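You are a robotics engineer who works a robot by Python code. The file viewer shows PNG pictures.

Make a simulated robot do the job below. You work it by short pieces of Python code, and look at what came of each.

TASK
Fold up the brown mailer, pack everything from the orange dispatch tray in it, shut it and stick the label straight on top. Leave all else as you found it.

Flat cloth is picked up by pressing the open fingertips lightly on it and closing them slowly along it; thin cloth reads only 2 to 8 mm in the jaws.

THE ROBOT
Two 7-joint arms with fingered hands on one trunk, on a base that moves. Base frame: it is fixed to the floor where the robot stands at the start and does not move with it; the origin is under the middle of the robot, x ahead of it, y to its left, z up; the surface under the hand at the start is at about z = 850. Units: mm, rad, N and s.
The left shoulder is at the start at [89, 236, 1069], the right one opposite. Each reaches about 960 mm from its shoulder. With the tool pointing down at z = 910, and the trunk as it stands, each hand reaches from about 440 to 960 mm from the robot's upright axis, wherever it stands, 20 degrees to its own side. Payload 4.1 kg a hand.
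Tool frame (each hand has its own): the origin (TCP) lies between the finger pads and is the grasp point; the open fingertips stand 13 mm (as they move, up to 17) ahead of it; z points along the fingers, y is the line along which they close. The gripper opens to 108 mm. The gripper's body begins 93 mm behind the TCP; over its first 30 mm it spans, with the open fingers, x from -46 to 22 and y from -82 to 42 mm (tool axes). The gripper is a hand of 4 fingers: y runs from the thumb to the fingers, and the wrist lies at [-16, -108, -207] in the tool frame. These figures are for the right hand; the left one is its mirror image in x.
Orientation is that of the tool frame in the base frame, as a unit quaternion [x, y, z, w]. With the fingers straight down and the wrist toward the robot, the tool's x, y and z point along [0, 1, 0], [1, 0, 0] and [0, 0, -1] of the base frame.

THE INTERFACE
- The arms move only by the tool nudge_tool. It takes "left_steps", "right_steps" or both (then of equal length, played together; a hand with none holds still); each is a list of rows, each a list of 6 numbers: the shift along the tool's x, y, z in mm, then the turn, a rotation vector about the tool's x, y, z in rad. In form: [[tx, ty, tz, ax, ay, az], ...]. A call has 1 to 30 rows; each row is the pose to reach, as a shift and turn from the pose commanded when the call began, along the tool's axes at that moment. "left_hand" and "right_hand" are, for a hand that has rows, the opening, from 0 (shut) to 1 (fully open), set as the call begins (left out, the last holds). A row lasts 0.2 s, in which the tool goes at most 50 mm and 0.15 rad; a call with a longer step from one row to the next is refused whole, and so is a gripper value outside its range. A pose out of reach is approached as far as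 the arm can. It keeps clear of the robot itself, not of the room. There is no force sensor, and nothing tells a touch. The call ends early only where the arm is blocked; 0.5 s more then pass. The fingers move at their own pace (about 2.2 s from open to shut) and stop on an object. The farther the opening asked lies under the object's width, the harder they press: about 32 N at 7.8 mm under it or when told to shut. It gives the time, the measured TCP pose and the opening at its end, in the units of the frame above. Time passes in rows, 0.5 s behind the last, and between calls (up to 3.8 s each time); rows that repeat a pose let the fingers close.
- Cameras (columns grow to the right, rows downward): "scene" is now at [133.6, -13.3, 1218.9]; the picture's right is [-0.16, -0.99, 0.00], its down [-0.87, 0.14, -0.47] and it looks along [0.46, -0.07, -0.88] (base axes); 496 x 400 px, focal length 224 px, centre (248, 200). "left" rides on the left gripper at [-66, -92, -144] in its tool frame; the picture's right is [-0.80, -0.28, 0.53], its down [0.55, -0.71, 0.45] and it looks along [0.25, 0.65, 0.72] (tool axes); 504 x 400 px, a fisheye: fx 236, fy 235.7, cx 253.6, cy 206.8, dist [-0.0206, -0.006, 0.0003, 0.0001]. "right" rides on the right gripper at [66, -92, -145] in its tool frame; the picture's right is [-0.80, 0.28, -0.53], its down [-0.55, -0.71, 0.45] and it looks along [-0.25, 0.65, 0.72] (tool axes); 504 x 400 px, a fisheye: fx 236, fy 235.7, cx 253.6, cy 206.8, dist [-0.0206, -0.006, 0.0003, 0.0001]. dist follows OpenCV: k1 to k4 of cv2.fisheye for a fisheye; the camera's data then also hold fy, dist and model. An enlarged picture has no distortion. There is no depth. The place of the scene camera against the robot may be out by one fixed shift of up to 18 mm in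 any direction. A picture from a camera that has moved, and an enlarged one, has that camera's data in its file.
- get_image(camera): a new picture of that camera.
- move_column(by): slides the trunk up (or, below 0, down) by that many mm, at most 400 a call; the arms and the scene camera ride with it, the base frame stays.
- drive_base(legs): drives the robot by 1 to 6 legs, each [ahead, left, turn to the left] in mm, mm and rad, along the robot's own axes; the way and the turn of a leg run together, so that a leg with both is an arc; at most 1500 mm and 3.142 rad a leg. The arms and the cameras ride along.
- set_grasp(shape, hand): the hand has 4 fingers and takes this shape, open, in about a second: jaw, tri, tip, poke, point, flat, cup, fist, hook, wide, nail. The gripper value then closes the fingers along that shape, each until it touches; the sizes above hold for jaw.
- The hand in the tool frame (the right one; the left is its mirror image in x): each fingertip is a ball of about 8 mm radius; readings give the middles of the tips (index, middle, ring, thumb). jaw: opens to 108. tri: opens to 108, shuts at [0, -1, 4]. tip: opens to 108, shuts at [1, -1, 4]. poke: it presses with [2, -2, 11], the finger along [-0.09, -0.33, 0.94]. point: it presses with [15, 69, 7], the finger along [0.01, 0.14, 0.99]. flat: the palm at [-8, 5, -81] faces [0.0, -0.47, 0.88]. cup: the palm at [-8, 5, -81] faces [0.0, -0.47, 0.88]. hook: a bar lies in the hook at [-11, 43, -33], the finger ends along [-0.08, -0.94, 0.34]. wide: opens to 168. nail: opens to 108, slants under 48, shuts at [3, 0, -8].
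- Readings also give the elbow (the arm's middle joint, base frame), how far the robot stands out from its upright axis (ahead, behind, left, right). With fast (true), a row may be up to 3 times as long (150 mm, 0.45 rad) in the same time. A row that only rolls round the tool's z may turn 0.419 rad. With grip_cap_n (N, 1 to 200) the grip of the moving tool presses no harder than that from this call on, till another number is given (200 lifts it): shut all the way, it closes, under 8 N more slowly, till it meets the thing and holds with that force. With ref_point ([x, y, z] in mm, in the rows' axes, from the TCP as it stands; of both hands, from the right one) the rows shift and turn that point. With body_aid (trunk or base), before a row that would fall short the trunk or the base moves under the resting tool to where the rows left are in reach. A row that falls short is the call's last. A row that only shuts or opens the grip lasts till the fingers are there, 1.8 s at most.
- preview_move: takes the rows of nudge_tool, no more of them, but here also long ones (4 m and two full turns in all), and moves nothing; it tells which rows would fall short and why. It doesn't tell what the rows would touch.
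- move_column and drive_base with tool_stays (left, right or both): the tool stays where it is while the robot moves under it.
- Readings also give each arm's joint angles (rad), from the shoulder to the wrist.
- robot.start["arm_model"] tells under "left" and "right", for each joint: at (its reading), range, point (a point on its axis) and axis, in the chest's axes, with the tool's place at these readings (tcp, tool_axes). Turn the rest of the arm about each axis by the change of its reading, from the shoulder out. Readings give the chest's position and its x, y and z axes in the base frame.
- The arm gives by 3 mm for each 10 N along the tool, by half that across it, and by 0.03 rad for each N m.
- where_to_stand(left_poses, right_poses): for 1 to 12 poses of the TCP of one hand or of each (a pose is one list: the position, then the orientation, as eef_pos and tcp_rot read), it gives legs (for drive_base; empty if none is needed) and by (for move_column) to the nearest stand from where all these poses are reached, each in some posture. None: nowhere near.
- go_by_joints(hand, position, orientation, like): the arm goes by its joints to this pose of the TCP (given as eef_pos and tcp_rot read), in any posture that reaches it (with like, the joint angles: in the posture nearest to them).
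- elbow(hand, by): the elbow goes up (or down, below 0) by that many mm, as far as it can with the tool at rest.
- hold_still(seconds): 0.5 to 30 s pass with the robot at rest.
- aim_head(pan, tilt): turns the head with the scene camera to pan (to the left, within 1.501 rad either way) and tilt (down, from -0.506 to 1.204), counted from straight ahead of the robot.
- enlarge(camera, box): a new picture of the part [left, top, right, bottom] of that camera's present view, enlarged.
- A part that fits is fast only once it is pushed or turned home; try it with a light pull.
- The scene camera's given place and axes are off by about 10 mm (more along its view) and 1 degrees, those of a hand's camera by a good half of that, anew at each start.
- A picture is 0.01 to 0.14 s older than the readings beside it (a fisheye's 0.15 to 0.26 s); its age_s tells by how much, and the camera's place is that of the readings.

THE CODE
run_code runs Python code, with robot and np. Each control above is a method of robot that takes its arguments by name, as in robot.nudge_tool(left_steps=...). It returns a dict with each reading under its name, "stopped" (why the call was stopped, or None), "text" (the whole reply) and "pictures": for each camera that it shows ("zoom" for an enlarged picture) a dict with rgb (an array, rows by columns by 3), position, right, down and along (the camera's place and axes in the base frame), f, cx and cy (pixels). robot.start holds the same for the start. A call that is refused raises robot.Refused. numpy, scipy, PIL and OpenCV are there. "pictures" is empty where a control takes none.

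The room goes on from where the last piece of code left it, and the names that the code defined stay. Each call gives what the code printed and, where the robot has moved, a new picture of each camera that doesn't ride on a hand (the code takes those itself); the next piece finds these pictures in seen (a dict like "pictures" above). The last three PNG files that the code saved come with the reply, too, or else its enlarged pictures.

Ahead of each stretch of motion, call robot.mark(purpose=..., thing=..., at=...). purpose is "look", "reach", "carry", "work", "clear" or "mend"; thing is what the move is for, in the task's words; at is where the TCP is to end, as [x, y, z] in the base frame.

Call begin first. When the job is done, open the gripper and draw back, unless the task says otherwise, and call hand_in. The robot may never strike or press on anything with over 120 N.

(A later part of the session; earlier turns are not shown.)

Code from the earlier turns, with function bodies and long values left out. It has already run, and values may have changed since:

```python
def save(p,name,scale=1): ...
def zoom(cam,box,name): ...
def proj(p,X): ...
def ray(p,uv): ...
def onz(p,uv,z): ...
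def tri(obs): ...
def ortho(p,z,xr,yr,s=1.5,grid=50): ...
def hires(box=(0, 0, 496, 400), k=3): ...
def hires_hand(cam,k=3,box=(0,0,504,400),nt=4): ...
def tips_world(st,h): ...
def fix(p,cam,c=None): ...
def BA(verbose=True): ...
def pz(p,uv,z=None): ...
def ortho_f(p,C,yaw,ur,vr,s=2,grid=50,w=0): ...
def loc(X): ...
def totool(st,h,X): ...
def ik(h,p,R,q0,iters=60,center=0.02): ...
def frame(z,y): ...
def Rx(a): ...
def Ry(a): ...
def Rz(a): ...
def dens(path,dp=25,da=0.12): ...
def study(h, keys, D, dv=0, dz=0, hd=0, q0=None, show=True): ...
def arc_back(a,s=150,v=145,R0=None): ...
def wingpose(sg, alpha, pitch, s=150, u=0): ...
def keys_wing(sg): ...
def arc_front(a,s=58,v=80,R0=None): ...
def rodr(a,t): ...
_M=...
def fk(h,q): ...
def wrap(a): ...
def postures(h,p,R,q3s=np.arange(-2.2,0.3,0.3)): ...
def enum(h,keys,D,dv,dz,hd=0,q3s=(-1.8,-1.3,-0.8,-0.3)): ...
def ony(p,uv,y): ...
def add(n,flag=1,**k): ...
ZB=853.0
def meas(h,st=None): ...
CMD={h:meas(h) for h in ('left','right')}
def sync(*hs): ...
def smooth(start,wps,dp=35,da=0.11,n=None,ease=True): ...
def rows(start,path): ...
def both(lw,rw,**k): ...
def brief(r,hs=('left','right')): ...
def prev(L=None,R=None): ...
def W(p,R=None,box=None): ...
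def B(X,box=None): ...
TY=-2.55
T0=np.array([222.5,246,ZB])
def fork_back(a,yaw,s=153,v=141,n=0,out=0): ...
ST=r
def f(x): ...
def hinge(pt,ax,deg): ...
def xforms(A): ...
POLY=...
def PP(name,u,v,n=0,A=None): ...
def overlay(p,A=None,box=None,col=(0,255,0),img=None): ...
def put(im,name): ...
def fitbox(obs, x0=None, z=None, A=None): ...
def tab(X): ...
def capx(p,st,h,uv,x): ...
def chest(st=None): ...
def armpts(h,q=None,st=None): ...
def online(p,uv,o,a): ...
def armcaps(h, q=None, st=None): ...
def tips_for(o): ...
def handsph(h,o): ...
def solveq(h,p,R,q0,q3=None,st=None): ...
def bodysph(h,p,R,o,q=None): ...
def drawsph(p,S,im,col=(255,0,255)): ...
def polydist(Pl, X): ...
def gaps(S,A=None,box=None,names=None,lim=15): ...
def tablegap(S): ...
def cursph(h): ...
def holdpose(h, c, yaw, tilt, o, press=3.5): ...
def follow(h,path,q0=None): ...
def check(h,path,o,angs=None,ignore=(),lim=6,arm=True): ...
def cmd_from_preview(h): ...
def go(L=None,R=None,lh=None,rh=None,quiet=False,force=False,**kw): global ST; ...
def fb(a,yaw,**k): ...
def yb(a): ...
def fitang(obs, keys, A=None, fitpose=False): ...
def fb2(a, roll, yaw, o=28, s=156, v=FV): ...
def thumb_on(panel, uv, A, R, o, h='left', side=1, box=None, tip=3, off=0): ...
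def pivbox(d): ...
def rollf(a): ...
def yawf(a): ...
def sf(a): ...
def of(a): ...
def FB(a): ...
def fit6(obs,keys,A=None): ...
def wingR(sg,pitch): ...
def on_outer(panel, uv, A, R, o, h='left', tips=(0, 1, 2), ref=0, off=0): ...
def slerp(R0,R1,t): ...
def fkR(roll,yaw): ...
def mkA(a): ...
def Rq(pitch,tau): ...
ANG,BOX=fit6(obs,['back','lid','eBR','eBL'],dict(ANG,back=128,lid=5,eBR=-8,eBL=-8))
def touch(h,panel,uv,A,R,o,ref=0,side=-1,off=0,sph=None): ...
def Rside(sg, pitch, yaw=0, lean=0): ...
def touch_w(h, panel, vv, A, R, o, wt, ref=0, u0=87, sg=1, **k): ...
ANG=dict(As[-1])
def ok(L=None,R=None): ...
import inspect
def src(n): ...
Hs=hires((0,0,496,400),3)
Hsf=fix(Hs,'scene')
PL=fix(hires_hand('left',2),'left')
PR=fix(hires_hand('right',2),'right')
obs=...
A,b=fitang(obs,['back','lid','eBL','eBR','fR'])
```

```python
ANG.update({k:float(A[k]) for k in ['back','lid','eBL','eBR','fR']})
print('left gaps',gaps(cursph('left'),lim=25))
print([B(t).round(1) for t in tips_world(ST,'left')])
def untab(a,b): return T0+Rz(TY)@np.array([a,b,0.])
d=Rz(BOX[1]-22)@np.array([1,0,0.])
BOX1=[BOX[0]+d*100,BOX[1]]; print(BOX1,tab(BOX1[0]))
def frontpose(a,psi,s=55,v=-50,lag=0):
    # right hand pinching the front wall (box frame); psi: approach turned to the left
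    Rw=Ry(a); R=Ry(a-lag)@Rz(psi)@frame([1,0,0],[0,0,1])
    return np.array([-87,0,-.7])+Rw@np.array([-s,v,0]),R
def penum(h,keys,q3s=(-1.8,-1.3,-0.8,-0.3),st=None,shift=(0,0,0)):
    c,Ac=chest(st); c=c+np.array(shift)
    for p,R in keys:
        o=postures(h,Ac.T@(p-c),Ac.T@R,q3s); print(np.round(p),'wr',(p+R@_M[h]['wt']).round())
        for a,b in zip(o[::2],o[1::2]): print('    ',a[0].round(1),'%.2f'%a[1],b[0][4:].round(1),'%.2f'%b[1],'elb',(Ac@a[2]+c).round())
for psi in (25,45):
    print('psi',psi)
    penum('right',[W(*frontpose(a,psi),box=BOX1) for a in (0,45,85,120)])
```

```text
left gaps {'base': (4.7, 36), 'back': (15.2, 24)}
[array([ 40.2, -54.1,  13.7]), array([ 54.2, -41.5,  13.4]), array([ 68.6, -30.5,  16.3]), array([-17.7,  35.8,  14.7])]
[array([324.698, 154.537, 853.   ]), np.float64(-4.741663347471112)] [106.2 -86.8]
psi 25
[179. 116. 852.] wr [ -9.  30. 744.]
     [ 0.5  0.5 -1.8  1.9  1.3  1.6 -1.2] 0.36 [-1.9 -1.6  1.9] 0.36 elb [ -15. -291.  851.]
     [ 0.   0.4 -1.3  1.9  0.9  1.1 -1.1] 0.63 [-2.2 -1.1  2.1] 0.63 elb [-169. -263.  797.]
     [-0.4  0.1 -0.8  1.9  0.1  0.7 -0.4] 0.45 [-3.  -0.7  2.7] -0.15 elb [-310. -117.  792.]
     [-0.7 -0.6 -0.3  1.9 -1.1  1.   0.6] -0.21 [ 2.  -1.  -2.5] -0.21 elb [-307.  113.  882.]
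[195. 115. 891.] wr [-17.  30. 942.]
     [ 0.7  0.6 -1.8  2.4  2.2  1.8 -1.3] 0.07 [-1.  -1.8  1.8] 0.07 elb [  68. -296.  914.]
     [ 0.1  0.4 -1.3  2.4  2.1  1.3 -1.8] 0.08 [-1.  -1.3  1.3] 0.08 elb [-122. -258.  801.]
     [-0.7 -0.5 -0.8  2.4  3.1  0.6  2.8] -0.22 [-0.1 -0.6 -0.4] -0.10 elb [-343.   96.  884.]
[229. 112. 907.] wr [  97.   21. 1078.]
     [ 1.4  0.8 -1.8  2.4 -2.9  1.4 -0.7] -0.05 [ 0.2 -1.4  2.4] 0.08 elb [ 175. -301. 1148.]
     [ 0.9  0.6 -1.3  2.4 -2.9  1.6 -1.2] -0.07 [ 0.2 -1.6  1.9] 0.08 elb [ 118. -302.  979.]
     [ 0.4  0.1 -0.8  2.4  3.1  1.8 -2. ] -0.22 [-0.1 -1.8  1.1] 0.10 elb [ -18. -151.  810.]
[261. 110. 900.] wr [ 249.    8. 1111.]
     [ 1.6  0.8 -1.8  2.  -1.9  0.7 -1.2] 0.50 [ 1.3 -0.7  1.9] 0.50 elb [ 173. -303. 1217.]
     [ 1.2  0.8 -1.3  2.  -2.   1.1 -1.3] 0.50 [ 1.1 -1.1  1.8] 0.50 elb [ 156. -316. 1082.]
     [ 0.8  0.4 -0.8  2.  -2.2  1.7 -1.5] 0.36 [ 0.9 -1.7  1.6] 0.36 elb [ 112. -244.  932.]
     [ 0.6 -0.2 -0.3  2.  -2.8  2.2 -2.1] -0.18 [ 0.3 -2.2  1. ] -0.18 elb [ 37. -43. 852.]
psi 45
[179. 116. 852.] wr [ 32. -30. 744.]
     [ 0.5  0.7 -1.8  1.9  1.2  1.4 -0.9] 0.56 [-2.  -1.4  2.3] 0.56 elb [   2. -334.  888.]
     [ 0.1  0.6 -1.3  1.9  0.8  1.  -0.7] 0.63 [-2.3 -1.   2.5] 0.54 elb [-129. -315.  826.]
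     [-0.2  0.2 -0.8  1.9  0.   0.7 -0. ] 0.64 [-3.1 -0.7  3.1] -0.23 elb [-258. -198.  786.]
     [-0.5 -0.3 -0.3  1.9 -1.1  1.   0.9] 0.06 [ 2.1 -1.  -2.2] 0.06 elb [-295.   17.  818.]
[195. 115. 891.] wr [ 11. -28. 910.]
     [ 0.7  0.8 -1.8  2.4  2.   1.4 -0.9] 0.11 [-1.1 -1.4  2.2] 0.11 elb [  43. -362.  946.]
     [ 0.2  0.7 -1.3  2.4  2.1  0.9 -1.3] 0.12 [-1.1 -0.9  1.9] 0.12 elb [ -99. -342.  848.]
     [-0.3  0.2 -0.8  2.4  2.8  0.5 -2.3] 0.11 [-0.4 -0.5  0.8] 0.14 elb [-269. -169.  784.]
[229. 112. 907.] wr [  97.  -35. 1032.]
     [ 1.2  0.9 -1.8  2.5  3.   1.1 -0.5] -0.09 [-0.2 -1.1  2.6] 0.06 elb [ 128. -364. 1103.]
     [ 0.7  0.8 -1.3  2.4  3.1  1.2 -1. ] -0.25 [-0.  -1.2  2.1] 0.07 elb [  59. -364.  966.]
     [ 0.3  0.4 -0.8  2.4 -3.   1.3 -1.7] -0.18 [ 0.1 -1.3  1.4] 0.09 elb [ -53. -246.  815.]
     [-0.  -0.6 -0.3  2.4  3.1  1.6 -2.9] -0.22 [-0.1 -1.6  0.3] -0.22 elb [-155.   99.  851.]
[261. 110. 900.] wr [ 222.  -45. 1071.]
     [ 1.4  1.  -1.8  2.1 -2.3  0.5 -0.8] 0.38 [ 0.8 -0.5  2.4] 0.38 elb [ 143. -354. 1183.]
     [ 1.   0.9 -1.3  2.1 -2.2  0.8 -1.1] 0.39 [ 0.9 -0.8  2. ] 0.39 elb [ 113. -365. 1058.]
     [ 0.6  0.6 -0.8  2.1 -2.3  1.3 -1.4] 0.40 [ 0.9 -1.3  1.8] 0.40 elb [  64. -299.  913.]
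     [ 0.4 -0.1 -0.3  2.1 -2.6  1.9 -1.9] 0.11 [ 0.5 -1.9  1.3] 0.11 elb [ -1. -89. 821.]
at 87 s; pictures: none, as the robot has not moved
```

```python
c2=untab(110,-150); c2[2]=ZB; BOX2=[c2,-3.0]; print(BOX2)
A2=dict(ANG,front=85)
keys=[]
for e,yaw in ((0,45),(60,30),(110,10),(155,0)):
    keys.append(touch_w('left','eFL',125+62,dict(A2,eFL=e),Rside(1,45,yaw),3,48,sg=-1))
for al,pit,yaw in ((0,22,25),(45,30,20),(90,45,10)):
    keys.append(touch('left','tL',(-30,128+140),dict(A2,sL=al),Rside(1,pit,yaw),70))
keys.append((np.array([0,110,85.]),Rside(1,65,0)))
keys.append((np.array([0,125,42.]),Rside(1,90,0)))
penum('left',[W(*k,box=BOX2) for k in keys],q3s=(-1.8,-1.3,-0.8),shift=(-50,0,0))
```

```text
[array([325.717,  91.255, 853.   ]), -3.0]
[214. 297. 901.] wr [ 77. 473. 971.]
     [ 0.9  1.5 -1.8  2.3  1.6  0.7 -0.5] 0.23 [-1.6 -0.7  2.7] 0.23 elb [ -69.  706. 1168.]
     [ 0.5  1.5 -1.3  2.3  1.6  0.5 -0.5] 0.23 [-1.6 -0.5  2.6] 0.23 elb [-106.  715. 1119.]
     [ 0.1  1.3 -0.8  2.3  1.7  0.2 -0.7] 0.25 [-1.5 -0.2  2.4] 0.25 elb [-154.  710. 1042.]
[295. 271. 901.] wr [208. 477. 971.]
     [ 1.1  1.3 -1.8  1.9  1.   0.6  0.2] 0.61 [-2.1 -0.6 -2.9] 0.07 elb [   3.  671. 1157.]
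     [ 0.7  1.3 -1.3  1.9  0.6  0.4  0.5] 0.62 [-2.5 -0.4 -2.7] 0.35 elb [ -32.  682. 1091.]
     [ 0.4  1.1 -0.8  1.9 -0.3  0.3  1.3] 0.63 [ 2.8 -0.3 -1.8] 0.04 elb [-70. 668. 999.]
[310. 216. 901.] wr [299. 439. 971.]
     [ 1.2  1.1 -1.8  1.6  0.5  0.8  0.7] 0.77 [-2.6 -0.8 -2.5] 0.24 elb [  68.  619. 1139.]
     [ 0.9  1.1 -1.3  1.6  0.   0.7  1.1] 0.91 [-3.1 -0.7 -2.1] -0.24 elb [  35.  630. 1062.]
     [ 0.6  0.9 -0.8  1.6 -0.6  0.8  1.6] 0.92 [ 2.5 -0.8 -1.6] 0.33 elb [  4. 604. 968.]
[282. 175. 901.] wr [310. 396. 971.]
     [ 1.2  1.1 -1.8  1.6  0.4  0.9  0.8] 0.77 [-2.8 -0.9 -2.4] 0.11 elb [  89.  595. 1133.]
     [ 0.9  1.  -1.3  1.6 -0.1  0.8  1.2] 0.92 [ 3.  -0.8 -2. ] -0.18 elb [  56.  606. 1050.]
     [ 0.6  0.8 -0.8  1.6 -0.7  0.9  1.6] 0.93 [ 2.4 -0.9 -1.5] 0.42 elb [ 23. 574. 953.]
[311. 383. 780.] wr [238. 604. 758.]
     [ 0.8  1.  -1.8  1.   0.8  1.6  0.4] 0.46 [-2.3 -1.6 -2.7] 0.30 elb [  13.  623. 1009.]
     [ 0.5  1.  -1.3  1.   0.5  1.4  0.6] 0.62 [-2.7 -1.4 -2.6] 0.20 elb [-29. 625. 963.]
     [ 0.3  0.8 -0.8  1.   0.1  1.3  0.8] 0.72 [-3.1 -1.3 -2.3] -0.23 elb [-64. 600. 908.]
[309. 356. 907.] wr [257. 584. 916.]
     [ 1.   1.3 -1.8  1.5  0.7  1.2  0.5] 0.77 [-2.4 -1.2 -2.6] 0.40 elb [   5.  667. 1126.]
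     [ 0.7  1.2 -1.3  1.5  0.4  1.1  0.7] 0.92 [-2.7 -1.1 -2.4] 0.15 elb [ -31.  676. 1069.]
     [ 0.4  1.1 -0.8  1.5  0.   1.   1. ] 1.02 [-3.1 -1.  -2.1] -0.26 elb [-63. 662. 993.]
[308. 264. 965.] wr [ 297.  488. 1035.]
     [ 1.3  1.3 -1.8  1.7  0.4  0.9  0.8] 0.77 [-2.7 -0.9 -2.3] 0.16 elb [  38.  646. 1183.]
     [ 0.9  1.2 -1.3  1.7  0.1  0.8  1.1] 0.86 [-3.1 -0.8 -2. ] -0.21 elb [  15.  658. 1113.]
     [ 0.6  1.1 -0.8  1.6 -0.5  0.8  1.5] 0.87 [ 2.7 -0.8 -1.6] 0.18 elb [  -4.  642. 1023.]
[331. 201. 938.] wr [ 357.  386. 1080.]
     [ 1.4  1.1 -1.8  1.5 -0.   0.8  1.3] 0.77 [ 3.1 -0.8 -1.9] -0.25 elb [ 104.  579. 1193.]
     [ 1.1  1.  -1.3  1.5 -0.5  0.8  1.7] 0.99 [ 2.6 -0.8 -1.5] 0.27 elb [  90.  590. 1109.]
     [ 0.8  0.8 -0.8  1.5 -1.1  1.   2. ] 0.99 [ 2.1 -1.  -1.2] 0.77 elb [  77.  562. 1013.]
[332. 216. 895.] wr [ 354.  323. 1102.]
     [ 1.5  1.  -1.8  1.6 -0.7  0.7  1.9] 0.77 [ 2.4 -0.7 -1.3] 0.43 elb [ 125.  549. 1205.]
     [ 1.2  0.9 -1.3  1.6 -1.2  0.9  2.2] 0.82 [ 2.  -0.9 -1. ] 0.89 elb [ 113.  560. 1113.]
     [ 0.9  0.7 -0.8  1.5 -1.6  1.3  2.3] 0.68 [ 1.6 -1.3 -0.8] 0.75 elb [ 100.  526. 1010.]
at 87 s; pictures: none, as the robot has not moved
```

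```python
pl,Rl=CMD['left']; pr,Rr=CMD['right']
print(pl,meas('left')[0],pr,meas('right')[0])
d=Rz(BOX[1]-20)@np.array([1,0,0.])
Lp=[(pl,Rl),(pl+d*6,Rl),(pl+d*16,Rl),(pl+d*34,Rl),(pl+d*56,Rl),(pl+d*78,Rl),(pl+d*100,Rl),(pl+d*115,Rl)]
mr=meas('right')[0]
Rp=smooth((mr+[0,0,8],Rr),[(mr+[8,0,40],Rz(8)@Rr),(mr+[40,-5,55],Rz(25)@Rr)],n=7); Rp=[(mr+[0,0,8],Rr)]+Rp
r=prev(Lp,Rp)
print([k for k in r.keys()])
check('left',Lp,90,ignore=('back','lid','base','eBL','fL','tuck')); check('right',Rp,70)
```

```text
[248.685 190.404 867.715] [247.3 190.7 870.1] [255.285 -70.753 851.871] [256.1 -68.8 866. ]
every row is in reach
left fingertips at the last pose, as now bent (base frame): [[377.0, 95.0, 866.0], [391.0, 105.0, 865.0], [406.0, 116.0, 868.0], [327.0, 190.0, 867.0]]
right fingertips at the last pose, as now bent (base frame): [[319.0, -41.0, 917.0], [331.0, -56.0, 917.0], [343.0, -69.0, 921.0], [272.0, -101.0, 917.0]]
['stopped', 'text', 'every row is in reach', 'left fingertips at the last pose, as now bent (base frame)', 'right fingertips at the last pose, as now bent (base frame)', 'pictures']
left 8 rows; tight: {'table': (3.8, 0, 0), 'ik': (np.float64(-11.4), 0, 0)} | q end [ 2.16  0.45 -2.53  1.98  2.62  0.3  -0.22] elbow y 308.0 339.0
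right 8 rows; tight: {} | q end [ 1.78  1.22 -2.01  1.96 -1.61  0.39 -2.78] elbow y -428.0 -392.0
at 87 s; pictures: scene
```

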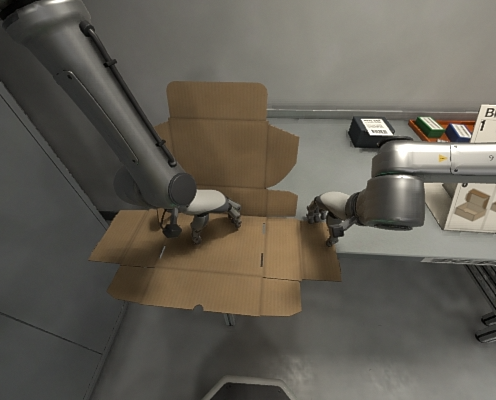

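```python
robot.mark(purpose='work',thing='brown mailer (slide it further onto the bench)',at=[float(x) for x in Lp[-1][0]])
go(Lp,Rp,rh=75/108)
Hs=hires((60,40,400,340),4); Hsf=fix(Hs,'scene')
BOXg=[BOX[0]+d*100,-2.0]
put(overlay(Hsf,box=BOXg),'s.png')
```

```text
t 90.0 chest z 1156.6
left tcp [355.1 141.5 870.2] dev [ 2.  -0.8  2.5] rot dev [-0.003  0.002  0.   ] open 89.6 q [ 2.16  0.49 -2.49  1.99  2.73  0.27 -0.36] elb [ 180.  318. 1387.]
right tcp [297.9 -75.  921.1] dev [ 1.8 -1.2  0.1] rot dev [0.003 0.    0.003] open 76.2 q [ 1.4   1.28 -1.49  1.98 -1.71  0.68 -2.82] elb [  62. -434. 1225.]
at 90 s; pictures: scene, s.png
```

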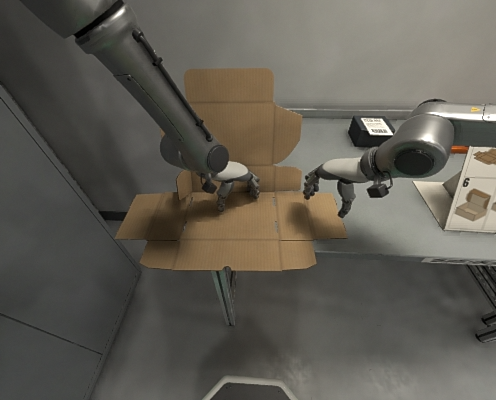

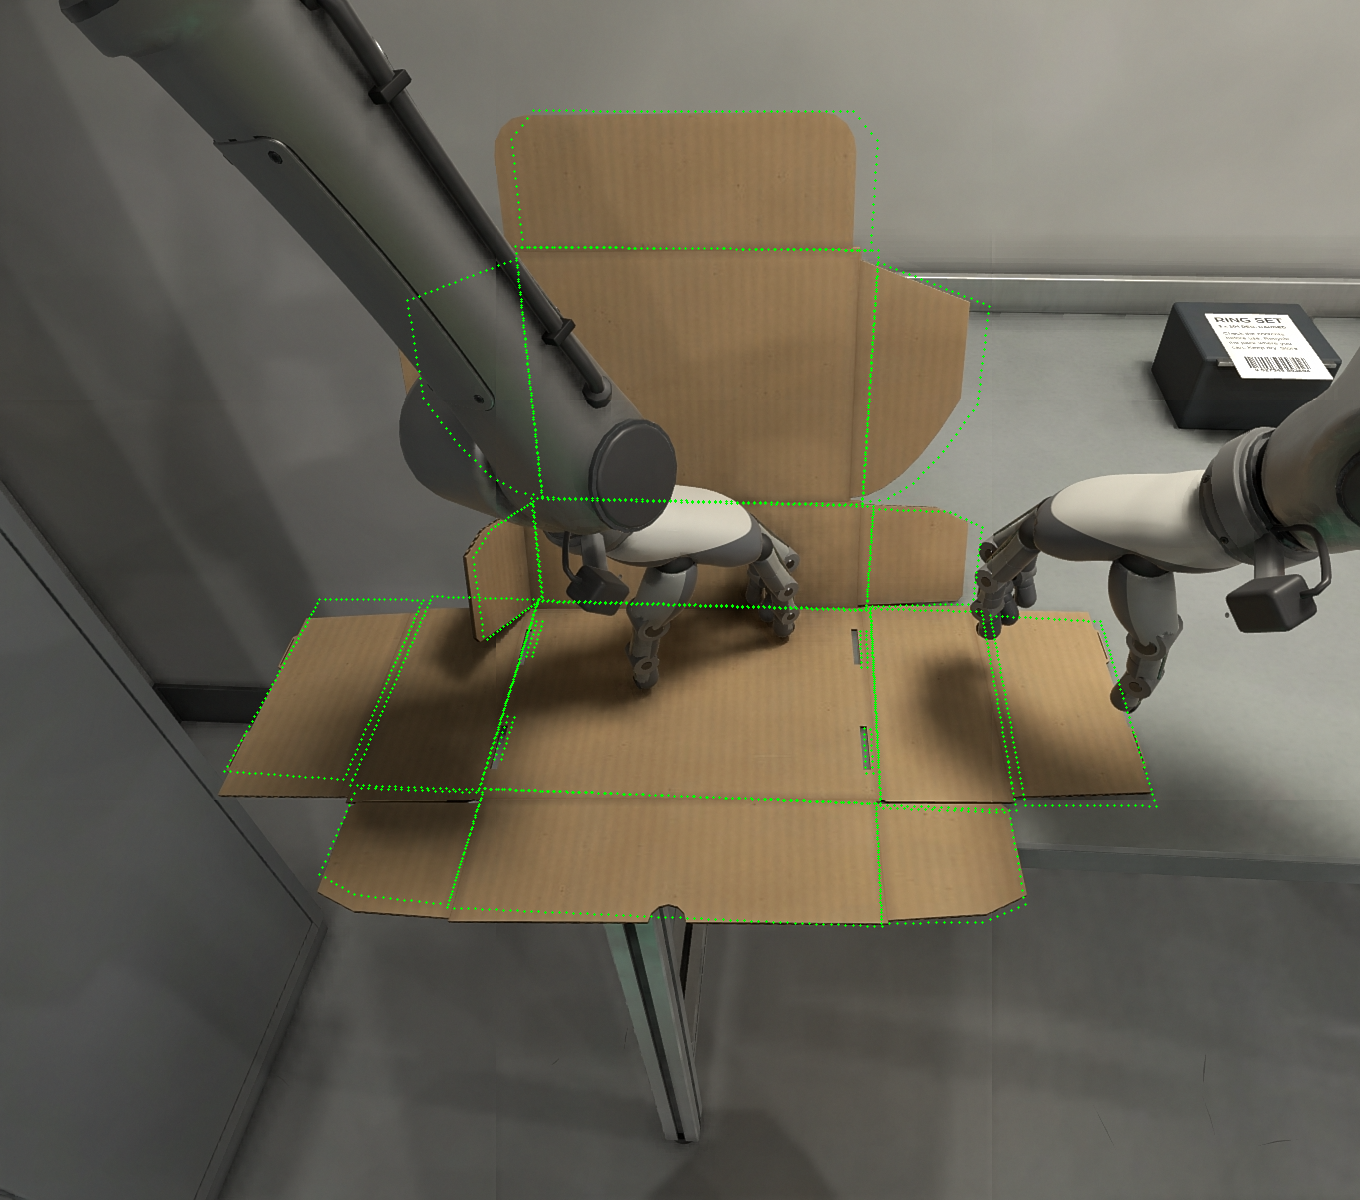

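```python
BOX=BOXg
obs=[(Hsf,'tR',(-81,-299),(1150,793)),(Hsf,'tL',(-81,299),(219,795)),(Hsf,'tL',(81,299),(309,618)),(Hsf,'tR',(81,-299),(1090,613)),
(Hsf,'front',(-169,125),(447,920)),(Hsf,'front',(-169,-125),(887,921)),(Hsf,'eBL',(94,207.5),(479,642)),(Hsf,'eBL',(151.5,207.5),(464,557)),(Hsf,'lid',(339,-117),(860,248)),(Hsf,'fR',(306.5,-190.5),(969,302)),(Hsf,'eBR',(90,-204),(962,600))]
A,b=fitang(obs,['back','lid','eBL','eBR'],fitpose=True)
BOX=b; ANG.update({k:float(A[k]) for k in ['back','lid','eBL','eBR']}); print(tab(BOX[0]))
put(overlay(Hsf),'s.png')
print(B(meas('left')[0]),B(meas('right')[0]))
for yaw in (20,35,50):
    penum('right',[W(*holdpose('right',(22,-70),yaw,0,75,press=0))],q3s=(-1.8,-1.3,-0.8))
def thumbR(pitch,yaw): return Rz(yaw)@Ry(pitch)@frame([1,0,0],[0,0,1])
ks=[thumb_on('front',(-87-60,80),dict(ANG,front=a),thumbR(p,y),70,side=-1) for a,p,y in ((0,8,-15),(45,20,-15),(90,35,-15),(140,55,-15))]
penum('left',ks,q3s=(-2.3,-1.8,-1.3,-0.8))
```

```text
{'back': np.float64(66.1), 'lid': np.float64(1.7), 'eBL': np.float64(77.9), 'eBR': np.float64(-3.8)} [323.7 160.7 853. ] 0.39 res [ 2.  0. -4. -4. -4. -4. -1. -0.  4.  1.  2.  2. -2. -2.  2.  2.  0. -0.  0. -2. -2.  1.]
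[104.9 -80.7]
[ 31.239 -19.41   17.2  ] [ -27.428 -235.517   68.1  ]
[346.  91. 866.] wr [ 250.   38. 1072.]
     [ 1.5  0.7 -1.8  2.  -2.5  0.9 -1.5] 0.37 [ 0.6 -0.9  1.6] 0.55 elb [ 192. -277. 1182.]
     [ 1.1  0.6 -1.3  2.  -2.6  1.3 -1.9] 0.31 [ 0.6 -1.3  1.2] 0.56 elb [ 162. -287. 1040.]
     [ 0.7  0.3 -0.8  1.9 -2.8  1.6 -2.4] 0.07 [ 0.4 -1.6  0.8] 0.40 elb [  96. -204.  893.]
[346.  91. 866.] wr [ 267.   15. 1072.]
     [ 1.5  0.8 -1.8  1.9 -2.4  0.7 -1.8] 0.41 [ 0.7 -0.7  1.3] 0.58 elb [ 185. -294. 1184.]
     [ 1.1  0.7 -1.3  1.9 -2.4  1.1 -2.2] 0.43 [ 0.7 -1.1  0.9] 0.58 elb [ 157. -304. 1050.]
     [ 0.7  0.4 -0.8  1.9 -2.6  1.4 -2.6] 0.27 [ 0.5 -1.4  0.5] 0.57 elb [ 102. -230.  908.]
[346.  91. 866.] wr [ 289.   -3. 1072.]
     [ 1.5  0.8 -1.8  1.9 -2.2  0.5 -2.3] 0.61 [ 0.9 -0.5  0.9] 0.64 elb [ 180. -303. 1186.]
     [ 1.1  0.7 -1.3  1.9 -2.2  0.9 -2.6] 0.43 [ 0.9 -0.9  0.6] 0.64 elb [ 155. -313. 1058.]
     [ 0.8  0.4 -0.8  1.9 -2.4  1.3 -2.9] 0.12 [ 0.8 -1.3  0.3] 0.66 elb [ 109. -247.  923.]
[178. 234. 886.] wr [-31. 305. 808.]
     [ 0.8  0.8 -2.3  2.2  1.4  2.1 -1.3] -0.13 [-1.8 -2.1  1.8] -0.13 elb [ 95. 571. 975.]
     [ 0.4  0.9 -1.8  2.2  1.3  1.7 -1.3] 0.27 [-1.9 -1.7  1.9] 0.27 elb [-28. 622. 927.]
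     [-0.   0.8 -1.3  2.2  1.2  1.3 -1.2] 0.27 [-2.  -1.3  1.9] 0.27 elb [-157.  611.  880.]
     [-0.4  0.5 -0.8  2.2  0.8  0.7 -0.9] 0.29 [-2.3 -0.7  2.2] 0.29 elb [-303.  504.  834.]
[198. 232. 930.] wr [-22. 306. 899.]
     [ 0.9  0.9 -2.3  2.5  1.6  2.  -1.3] -0.03 [-1.5 -2.   1.8] -0.03 elb [ 109.  591. 1026.]
     [ 0.5  1.  -1.8  2.5  1.5  1.6 -1.4] 0.01 [-1.6 -1.6  1.7] 0.01 elb [ -5. 637. 963.]
     [ 0.1  0.9 -1.3  2.5  1.5  1.2 -1.5] 0.02 [-1.6 -1.2  1.6] 0.02 elb [-128.  627.  899.]
     [-0.4  0.5 -0.8  2.5  1.6  0.6 -1.6] 0.03 [-1.6 -0.6  1.5] 0.03 elb [-282.  511.  830.]
[247. 230. 950.] wr [ 27. 304. 980.]
     [ 1.2  1.  -2.3  2.6  2.1  1.9 -1.1] -0.10 [-1.  -1.9  2. ] -0.10 elb [ 142.  590. 1118.]
     [ 0.8  1.1 -1.8  2.6  2.1  1.6 -1.4] -0.11 [-1.1 -1.6  1.7] -0.11 elb [  60.  636. 1032.]
     [ 0.3  1.  -1.3  2.6  2.1  1.3 -1.7] -0.10 [-1.  -1.3  1.5] -0.10 elb [-34. 634. 938.]
     [-0.1  0.6 -0.8  2.6  2.3  0.9 -2.2] -0.08 [-0.8 -0.9  0.9] -0.08 elb [-166.  531.  821.]
[308. 227. 925.] wr [ 111.  295. 1033.]
     [ 1.5  1.1 -2.3  2.5  2.7  1.5 -0.9] 0.01 [-0.4 -1.5  2.3] 0.01 elb [ 158.  571. 1222.]
     [ 1.1  1.1 -1.8  2.5  2.7  1.4 -1.2] 0.01 [-0.4 -1.4  1.9] 0.01 elb [ 113.  621. 1124.]
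     [ 0.7  1.  -1.3  2.5  2.8  1.4 -1.6] 0.01 [-0.4 -1.4  1.5] 0.01 elb [  60.  629. 1016.]
     [ 0.3  0.7 -0.8  2.5  2.9  1.3 -2.2] -0.00 [-0.3 -1.3  1. ] 0.03 elb [-21. 562. 873.]
at 90 s; pictures: s.png
```

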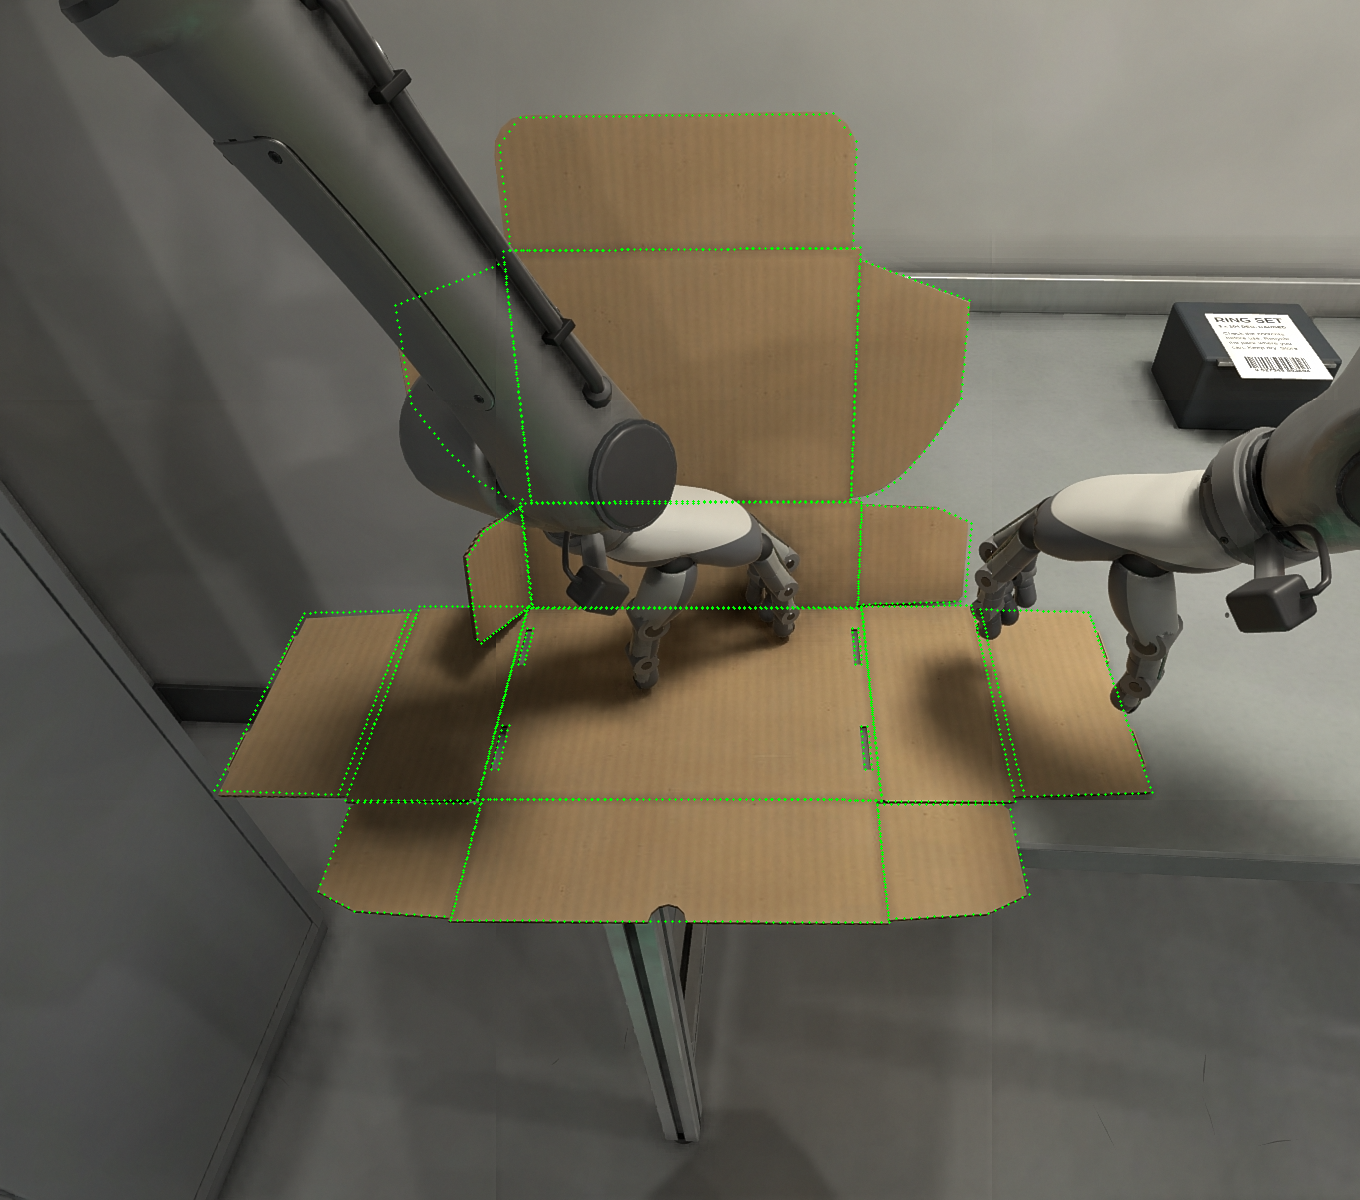

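```python
ks=[thumb_on('front',(-87-60,v),dict(ANG,front=a),thumbR(p,y),70,side=-1) for a,p,y,v in ((0,6,-30,70),(45,15,-45,70),(90,30,-55,70),(140,48,-50,80))]
penum('left',ks,q3s=(-2.3,-1.8,-1.3))
for (a,k) in zip((0,45,90,140),ks):
    print(a,gaps(bodysph('left',*k,70),dict(ANG,front=a,back=70),lim=25),tablegap(bodysph('left',*k,70)))
print('ear')
A2=dict(ANG,front=73,back=70)
ke=[thumb_on('eFL',(-87-42,125+60),dict(A2,eFL=e),thumbR(p,y),70,side=-1) for e,p,y in ((0,42,-40),(45,42,-55),(100,42,-75),(158,42,-90))]
penum('left',ke,q3s=(-2.3,-1.8,-1.3))
for (e,k) in zip((0,45,100,158),ke):
    print(e,B(k[0]).round(),gaps(bodysph('left',*k,70),dict(A2,eFL=e),lim=25))
print('wing')
kw=[W(*touch('left','tL',(-30,128+140),dict(A2,sL=al),Rside(1,pit,yaw),70)) for al,pit,yaw in ((0,22,35),(45,30,25),(90,45,10))]
penum('left',kw,q3s=(-1.8,-1.3,-0.8))
```

```text
[175. 225. 886.] wr [ -6. 346. 800.]
     [ 0.8  0.9 -2.3  2.2  1.3  1.9 -1.1] 0.08 [-1.9 -1.9  2.1] 0.08 elb [  86.  600. 1004.]
     [ 0.4  1.  -1.8  2.2  1.2  1.5 -1. ] 0.32 [-2.  -1.5  2.1] 0.32 elb [-23. 644. 960.]
     [ 0.   1.  -1.3  2.2  1.   1.2 -0.9] 0.32 [-2.1 -1.2  2.2] 0.32 elb [-135.  638.  911.]
[190. 220. 931.] wr [ 39. 392. 880.]
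     [ 1.   1.2 -2.3  2.3  1.3  1.5 -0.8] 0.17 [-1.8 -1.5  2.3] 0.17 elb [  73.  648. 1098.]
     [ 0.6  1.3 -1.8  2.3  1.3  1.2 -0.8] 0.17 [-1.9 -1.2  2.4] 0.17 elb [  -8.  681. 1049.]
     [ 0.2  1.2 -1.3  2.3  1.2  0.9 -0.7] 0.17 [-2.  -0.9  2.4] 0.17 elb [-89. 684. 993.]
[234. 212. 951.] wr [112. 411. 961.]
     [ 1.3  1.3 -2.3  2.4  1.5  1.1 -0.5] 0.15 [-1.7 -1.1  2.6] 0.15 elb [  68.  659. 1187.]
     [ 0.9  1.4 -1.8  2.4  1.4  0.9 -0.6] 0.15 [-1.7 -0.9  2.6] 0.15 elb [  16.  687. 1131.]
     [ 0.5  1.3 -1.3  2.4  1.4  0.6 -0.6] 0.15 [-1.7 -0.6  2.6] 0.15 elb [ -34.  697. 1068.]
[292. 214. 929.] wr [ 162.  391. 1011.]
     [ 1.5  1.3 -2.3  2.3  1.9  0.8 -0.6] 0.19 [-1.2 -0.8  2.5] 0.19 elb [  89.  639. 1228.]
     [ 1.1  1.4 -1.8  2.3  2.   0.6 -0.8] 0.19 [-1.1 -0.6  2.3] 0.19 elb [  49.  672. 1162.]
     [ 0.7  1.3 -1.3  2.3  2.3  0.4 -1.1] 0.19 [-0.9 -0.4  2. ] 0.19 elb [  11.  683. 1089.]
0 {'front': (-3.9, 38)} (36.5, 36)
45 {'front': (-0.5, 36)} (41.3, 36)
90 {'front': (-0.5, 36)} (51.8, 36)
140 {'front': (-0.5, 36)} (37.5, 36)
ear
[232. 324. 924.] wr [ 68. 481. 982.]
     [ 1.2  1.6 -2.3  2.4  1.6  1.  -0.6] 0.08 [-1.6 -1.   2.5] 0.08 elb [ -29.  703. 1218.]
     [ 0.8  1.6 -1.8  2.4  1.6  0.9 -0.6] 0.07 [-1.5 -0.9  2.5] 0.07 elb [ -62.  715. 1188.]
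     [ 0.3  1.6 -1.3  2.4  1.6  0.7 -0.7] 0.08 [-1.5 -0.7  2.5] 0.08 elb [ -93.  723. 1155.]
[269. 310. 937.] wr [151. 503. 995.]
     [ 1.4  1.6 -2.3  2.2  1.3  0.8 -0.2] 0.27 [-1.9 -0.8  3. ] 0.02 elb [   0.  690. 1234.]
     [ 1.   1.6 -1.8  2.2  1.2  0.7 -0.1] 0.29 [-1.9 -0.7  3. ] -0.02 elb [ -31.  706. 1196.]
     [ 0.5  1.6 -1.3  2.2  1.1  0.5 -0.1] 0.29 [-2.  -0.5  3.1] -0.08 elb [ -59.  715. 1154.]
[284. 257. 944.] wr [ 240.  479. 1003.]
     [ 1.5  1.4 -2.3  2.   0.9  0.9  0.2] 0.27 [-2.2 -0.9 -2.9] 0.10 elb [  68.  652. 1237.]
     [ 1.1  1.4 -1.8  2.   0.7  0.7  0.4] 0.50 [-2.4 -0.7 -2.7] 0.28 elb [  34.  680. 1181.]
     [ 0.7  1.4 -1.3  2.   0.4  0.6  0.7] 0.51 [-2.7 -0.6 -2.5] 0.13 elb [   4.  692. 1120.]
[249. 206. 936.] wr [264. 433. 994.]
     [ 1.5  1.2 -2.3  2.   0.8  1.   0.3] 0.27 [-2.4 -1.  -2.8] 0.20 elb [ 111.  620. 1230.]
     [ 1.1  1.3 -1.8  2.   0.5  0.8  0.6] 0.55 [-2.7 -0.8 -2.5] 0.19 elb [  74.  655. 1164.]
     [ 0.8  1.3 -1.3  2.   0.1  0.7  1. ] 0.55 [-3.1 -0.7 -2.2] -0.20 elb [  40.  668. 1090.]
0 [-91. 164.  71.] {'eFL': (-0.5, 36)}
45 [-54. 149.  84.] {'eFL': (-0.5, 36)}
100 [-39.  97.  91.] {'eFL': (-0.5, 36)}
158 [-75.  46.  83.] {'front': (19.2, 43), 'eFL': (-0.5, 36)}
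wing
[288. 450. 780.] wr [166. 649. 758.]
     [ 0.6  1.2 -1.8  1.4  0.9  1.5  0.2] 0.47 [-2.2 -1.5 -3. ] 0.04 elb [  -6.  679. 1047.]
     [ 0.3  1.2 -1.3  1.4  0.7  1.4  0.3] 0.65 [-2.4 -1.4 -2.8] 0.17 elb [ -60.  683. 1007.]
     [ 0.1  1.1 -0.8  1.3  0.4  1.2  0.5] 0.82 [-2.8 -1.2 -2.6] 0.07 elb [-112.  664.  950.]
[289. 424. 906.] wr [204. 642. 916.]
     [ 0.8  1.5 -1.8  1.7  0.8  1.3  0.4] 0.75 [-2.4 -1.3 -2.8] 0.23 elb [ -21.  704. 1161.]
     [ 0.5  1.5 -1.3  1.7  0.6  1.1  0.5] 0.82 [-2.5 -1.1 -2.6] 0.32 elb [ -56.  713. 1121.]
     [ 0.2  1.4 -0.8  1.7  0.3  1.   0.7] 0.84 [-2.8 -1.  -2.4] 0.05 elb [ -94.  710. 1061.]
[296. 332. 965.] wr [ 271.  555. 1035.]
     [ 1.2  1.5 -1.8  1.8  0.4  0.9  0.7] 0.67 [-2.7 -0.9 -2.4] 0.14 elb [  12.  689. 1205.]
     [ 0.8  1.5 -1.3  1.8  0.2  0.8  1. ] 0.68 [-2.9 -0.8 -2.2] -0.08 elb [ -10.  700. 1154.]
     [ 0.4  1.3 -0.8  1.8 -0.2  0.8  1.3] 0.69 [ 3.  -0.8 -1.9] -0.11 elb [ -31.  699. 1081.]
at 90 s; pictures: none, as the robot has not moved
```

```python
ANG['back']=69.
def hh(Lp,Rp,ol,orr):
    n=max(len(Lp),len(Rp)); Lp=Lp+[Lp[-1]]*(n-len(Lp)); Rp=Rp+[Rp[-1]]*(n-len(Rp))
    ql=follow('left',Lp); qr=follow('right',Rp); out=[]
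    for a,b,x,y in zip(Lp,Rp,ql,qr):
        S1=bodysph('left',*a,ol,x[0]); S2=bodysph('right',*b,orr,y[0])
        out.append((np.linalg.norm(S1[:,None,:3]-S2[None,:,:3],axis=2)-S1[:,None,3]-S2[None,:,3]).min())
    print('hand-hand',np.round(out))
def fw(a,p,y,v,off=0,s=60): return W(*touch('left','front',(-87-s,v),dict(ANG,front=a),thumbR(p,y),70,ref=3,off=off))
Rl=CMD['left'][1]
pre=fw(0,6,-32,70,off=5)
Lw=[(W((12,-8,48)),Rl),W((-80,35,72),thumbR(58,-60)),W((-178,78,66),thumbR(20,-45)),W((-192,88,30),thumbR(7,-35)),pre]
Lp=smooth(CMD['left'],Lw,dp=38,da=0.13)
hpR=W(*holdpose('right',(26,-78),50,0,75,press=0)); 
n=len(Lp)
Rp=smooth(CMD['right'],[(W((8,-150,52)),hpR[1]),(hpR[0]+[0,0,22],hpR[1]),(hpR[0]+[0,0,2],hpR[1])],n=n-4)
Rp=[CMD['right']]*2+Rp+[(hpR[0]-[0,0,6],hpR[1]),(hpR[0]-[0,0,12],hpR[1])]
print(len(Lp),len(Rp),ok(Lp,Rp))
check('left',Lp,70); check('right',Rp[:-2],75); hh(Lp,Rp,80,75)
angs=[0,10,22,34,46,58,70,82,94,106,118,130,140]
Fp=[fw(a,np.interp(a,[0,45,90,140],[6,15,30,48]),np.interp(a,[0,45,90,140],[-32,-45,-55,-52]),np.interp(a,[0,90,140],[70,70,85])) for a in angs]
print(ok(dens(Lp+Fp,45,0.149)))
AA=[dict(ANG,front=a) for a in angs]
print([gaps(bodysph('left',*k,70),a,lim=12) for k,a in zip(Fp,AA)])
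print(gaps(bodysph('right',*hpR,75),AA[-1],lim=20))
hh(Lp+Fp,Rp,70,75)
```

```text
18 18 left hand would fall short: row 8, 9, 10 (row 8: joint 4, 5 at its end (1 is at the shoulder); short by 7.0 mm and 0.035 rad; another posture of the arm reaches the last pose; with body_aid the robot looks for a place from which t
left 18 rows; tight: {'ik': (np.float64(-37.4), 0, 7), 'front': (-8.6, 29, 16), 'eFL': (2.0, 30, 16)} | q end [-0.51 -0.11  0.14  1.96  2.3  -1.02 -2.09] elbow y 303.0 706.0
right 16 rows; tight: {'base': (2.3, 0, 15), 'table': (3.8, 0, 15)} | q end [ 1.73  0.75 -1.95  1.65 -1.6   0.36 -2.72] elbow y -418.0 -261.0
hand-hand [120. 128. 131. 130. 132. 138. 150. 164. 179. 188. 188. 188. 189. 193. 201. 205. 206. 196.]
left hand would fall short: row 8, 9, 10 (row 8: joint 4, 5 at its end (1 is at the shoulder); short by 7.0 mm and 0.035 rad; another posture of the arm reaches the last pose; with body_aid the robot looks for a place from which t
[{'front': (-0.0, 30), 'eFL': (7.5, 32)}, {'front': (-0.0, 29), 'eFL': (11.7, 30)}, {'front': (0.0, 26)}, {'front': (0.0, 24)}, {'front': (-0.0, 36)}, {'front': (-0.0, 36)}, {'front': (-0.0, 36)}, {'front': (-0.0, 36)}, {'front': (0.0, 36)}, {'front': (-0.0, 36)}, {'front': (-0.0, 36)}, {'front': (-0.0, 36)}, {'front': (-0.0, 36)}]
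{'base': (0.3, 0), 'front': (8.3, 41), 'back': (5.3, 24), 'eFR': (14.1, 40), 'sR': (5.7, 36)}
hand-hand [120. 127. 133. 132. 135. 142. 153. 167. 182. 192. 192. 191. 192. 196. 204. 208. 207. 197. 197. 202. 193. 178. 124. 116. 109. 103. 100. 103.  94.  82.  74.]
at 90 s; pictures: scene
```

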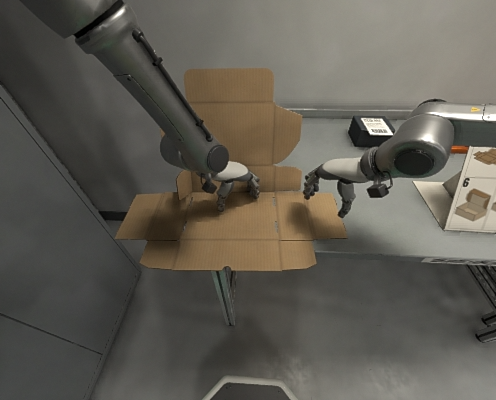

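```python
TH=slice(36,47)
def fw(a,p,y,v,off=0,s=62): return W(*touch('left','front',(-87-s,v),dict(ANG,front=a),thumbR(p,y),70,ref=3,off=off,sph=TH))
pre=fw(0,4,-38,70,off=6); print(B(pre[0]))
Lw=[(W((25,5,50)),Rz(-8)@Rl),W((-35,62,80),thumbR(60,-72)),W((-135,100,76),thumbR(24,-58)),W((-190,108,52),thumbR(8,-45)),W((-185,98,26),thumbR(4,-40)),pre]
Lp=smooth(CMD['left'],Lw,dp=38,da=0.13)
n=len(Lp)
Rp=smooth(CMD['right'],[(W((8,-150,52)),hpR[1]),(hpR[0]+[0,0,22],hpR[1]),(hpR[0]+[0,0,2],hpR[1])],n=10)
Rp=[CMD['right']]*2+Rp+[(hpR[0]-[0,0,6],hpR[1]),(hpR[0]-[0,0,12],hpR[1])]
print(len(Lp),len(Rp),ok(Lp),ok(None,Rp))
check('left',Lp,np.linspace(90,70,n),lim=12); hh(Lp,Rp,80,75)
Fp=[fw(a,np.interp(a,[0,45,90,140],[4,15,30,48]),np.interp(a,[0,45,90,140],[-38,-48,-56,-54]),np.interp(a,[0,90,140],[70,70,85])) for a in angs]
print(ok(dens(Lp+Fp,45,0.149)))
print([gaps(bodysph('left',*k,70),a,lim=12) for k,a in zip(Fp,AA)])
hh(Lp+Fp,Rp,70,75)
```

```text
[-152.051   66.039   24.085]
17 14 OK OK
left 17 rows; tight: {'back': (9.1, 24, 0), 'front': (5.6, 39, 16)} | q end [-0.51 -0.05  0.12  2.24  2.22 -0.9  -1.81] elbow y 323.0 701.0
hand-hand [125. 142. 146. 139. 133. 131. 133. 138. 145. 153. 156. 165. 180. 193. 197. 171. 156.]
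OK
[{'front': (-0.0, 39)}, {'front': (0.0, 38)}, {'front': (-0.0, 36)}, {'front': (-0.0, 36)}, {'front': (-0.0, 36)}, {'front': (0.0, 36)}, {'front': (-0.0, 36)}, {'front': (-0.0, 36)}, {'front': (-0.0, 36)}, {'front': (0.0, 36)}, {'front': (-0.0, 36)}, {'front': (-0.0, 36)}, {'front': (0.0, 36)}]
hand-hand [124. 142. 148. 140. 136. 135. 137. 142. 147. 155. 159. 168. 182. 194. 199. 173. 158. 156. 149. 140. 132. 124. 116. 109. 103. 100. 102.  93.  83.  74.]
at 90 s; pictures: scene
```

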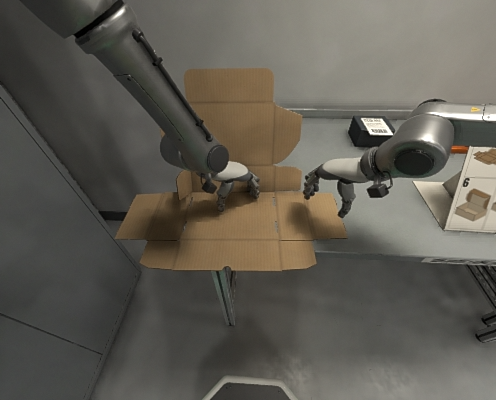

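```python
robot.mark(purpose='reach',thing='front wall of the brown mailer (right hand holds the base)',at=[float(x) for x in Lp[-1][0]])
go(Lp,Rp,lh=70/108)
Hs=hires((100,40,360,300),4); Hsf=fix(Hs,'scene')
put(drawsph(Hsf,cursph('left')[:47],overlay(Hsf)),'s.png')
print([B(t).round(1) for t in tips_world(ST,'left')],[B(t).round(1) for t in tips_world(ST,'right')])
```

```text
t 94.7 chest z 1156.2
left tcp [171.  227.4 877.8] dev [-0.2  1.7  0.7] rot dev [-0.002 -0.    -0.005] open 70.6 q [-0.5   0.17  0.01  2.22  2.46 -0.74 -2.02] elb [-328.  407.  813.]
right tcp [350.8  85.6 864.9] dev [ 0.5  2.7 11.2] rot dev [ 0.001 -0.01  -0.005] open 74.2 q [ 1.43  0.8  -1.51  1.66 -1.81  0.67 -2.78] elb [ 180. -302. 1175.]
[array([-152.2,   56.6,   66.6]), array([-140.8,   71.5,   67.2]), array([-132. ,   86.2,   67.4]), array([-149. ,   72.4,  -17.8])] [array([ 48.8, -35.2,   8.4]), array([ 63.6, -47.9,   8.1]), array([ 77.8, -57.8,  12.7]), array([   1.3, -113.3,    8.8])]
at 95 s; pictures: scene, s.png
```

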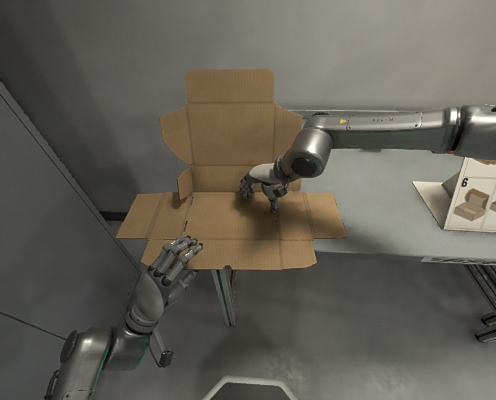

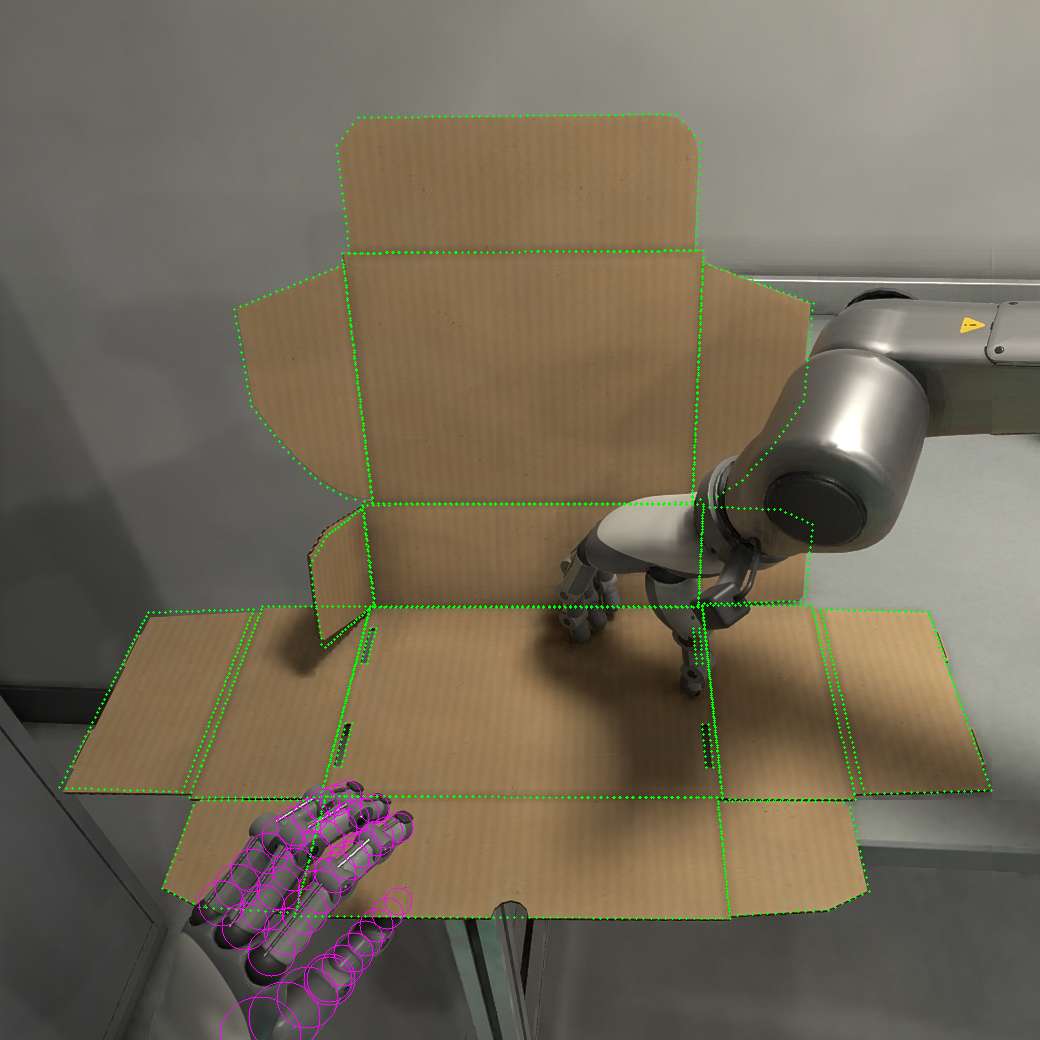

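```python
def showq(h,path,step=1,q0=None):
    qs=follow(h,path,q0)
    for i,(q,e) in list(enumerate(qs))[::step]: print(i,q.round(2),round(e,1),armpts(h,q)[2][3].round())
    return qs
Fp2=dens([CMD['left']]+Fp,45,0.149)[1:]
print(len(Fp2),ok(Fp2))
A2=dict(ANG,front=72)
def fe(e,p,y,off=0,s=42,d=60,A=None): return W(*touch('left','eFL',(-87-s,125+d),dict(A2 if A is None else A,eFL=e),thumbR(p,y),70,ref=3,off=off,sph=TH))
back=[fw(a,p,y,v) for a,p,y,v in ((115,42,-55,90),(85,36,-56,100))]+[fw(68,36,-56,125,off=8),fe(0,42,-56,off=8)]
Bp=smooth(Fp2[-1],back,dp=30,da=0.12)
es=np.arange(0,166,15)
Ep=[fe(e,42,np.interp(e,[0,100,165],[-56,-75,-90])) for e in es]
qs=showq('left',Fp2+Bp+Ep,2)
print(ok(dens(Fp2+Bp+Ep,45,0.149)))
```

```text
13 OK
0 [-0.5   0.08  0.05  2.24  2.33 -0.78 -1.9 ] 0.0 [-330.  374.  806.]
2 [-0.45  0.28 -0.02  2.37  2.23 -0.56 -1.7 ] 0.0 [-314.  449.  813.]
4 [-0.32  0.6  -0.13  2.45  2.23 -0.29 -1.54] 0.0 [-254.  561.  848.]
6 [-0.08  0.98 -0.33  2.48  2.31  0.02 -1.41] 0.1 [-153.  660.  935.]
8 [ 0.27  1.25 -0.61  2.47  2.34  0.19 -1.24] 0.0 [ -64.  695. 1033.]
10 [ 0.81  1.4  -1.16  2.45  2.38  0.38 -1.09] 0.0 [  10.  690. 1138.]
12 [ 1.31  1.38 -1.7   2.4   2.41  0.48 -0.98] 0.0 [  63.  658. 1213.]
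14 [ 0.76  1.45 -1.15  2.48  2.26  0.38 -1.  ] 1.7 [  -8.  698. 1145.]
16 [ 0.02  1.32 -0.37  2.48  2.46  0.05 -1.31] 8.2 [-122.  713. 1052.]
18 [-0.17  1.3  -0.15  2.43  2.34 -0.14 -1.18] 0.0 [-164.  715. 1049.]
20 [-0.15  1.32 -0.15  2.39  2.28 -0.17 -1.09] 0.0 [-158.  716. 1054.]
22 [-0.03  1.21 -0.13  2.29  2.2  -0.39 -1.  ] 0.0 [-134.  702. 1017.]
24 [ 0.1   1.11 -0.15  2.21  2.15 -0.55 -0.94] 0.0 [-97. 683. 986.]
26 [ 0.21  1.03 -0.2   2.15  2.12 -0.67 -0.92] 0.0 [-62. 663. 967.]
28 [ 0.29  0.95 -0.24  2.12  2.12 -0.77 -0.92] 0.0 [-36. 643. 950.]
30 [ 0.32  0.89 -0.26  2.11  2.13 -0.87 -0.95] 0.0 [-23. 625. 935.]
OK
at 95 s; pictures: scene
```

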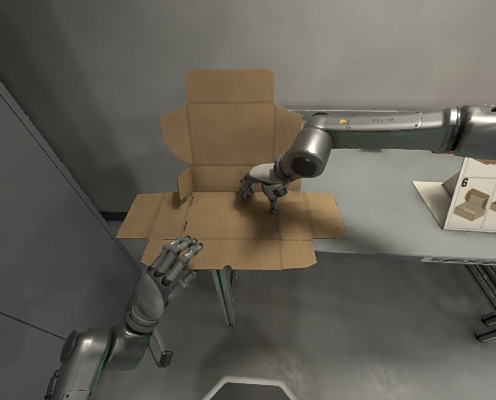

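```python
robot.mark(purpose='work',thing='front wall of the brown mailer (fold up)',at=[float(x) for x in Fp2[-1][0]])
go(Fp2)
Hs=hires((100,40,360,300),4); Hsf=fix(Hs,'scene')
put(overlay(Hsf,dict(ANG,front=140)),'s.png')
```

```text
t 97.8 chest z 1159.8
left tcp [291.2 220.9 934.7] dev [-0.1  2.8  3.8] rot dev [-0.008 -0.001  0.005] open 67.8 q [ 0.92  1.39 -1.18  2.35  2.83  0.28 -1.42] elb [  32.  678. 1156.]
right tcp [351.3  86.6 865. ] dev [ 1.   3.7 11.3] rot dev [ 0.    -0.007 -0.007] open 74.3 q [ 1.42  0.8  -1.51  1.66 -1.82  0.67 -2.77] elb [ 179. -300. 1174.]
at 98 s; pictures: scene, s.png
```

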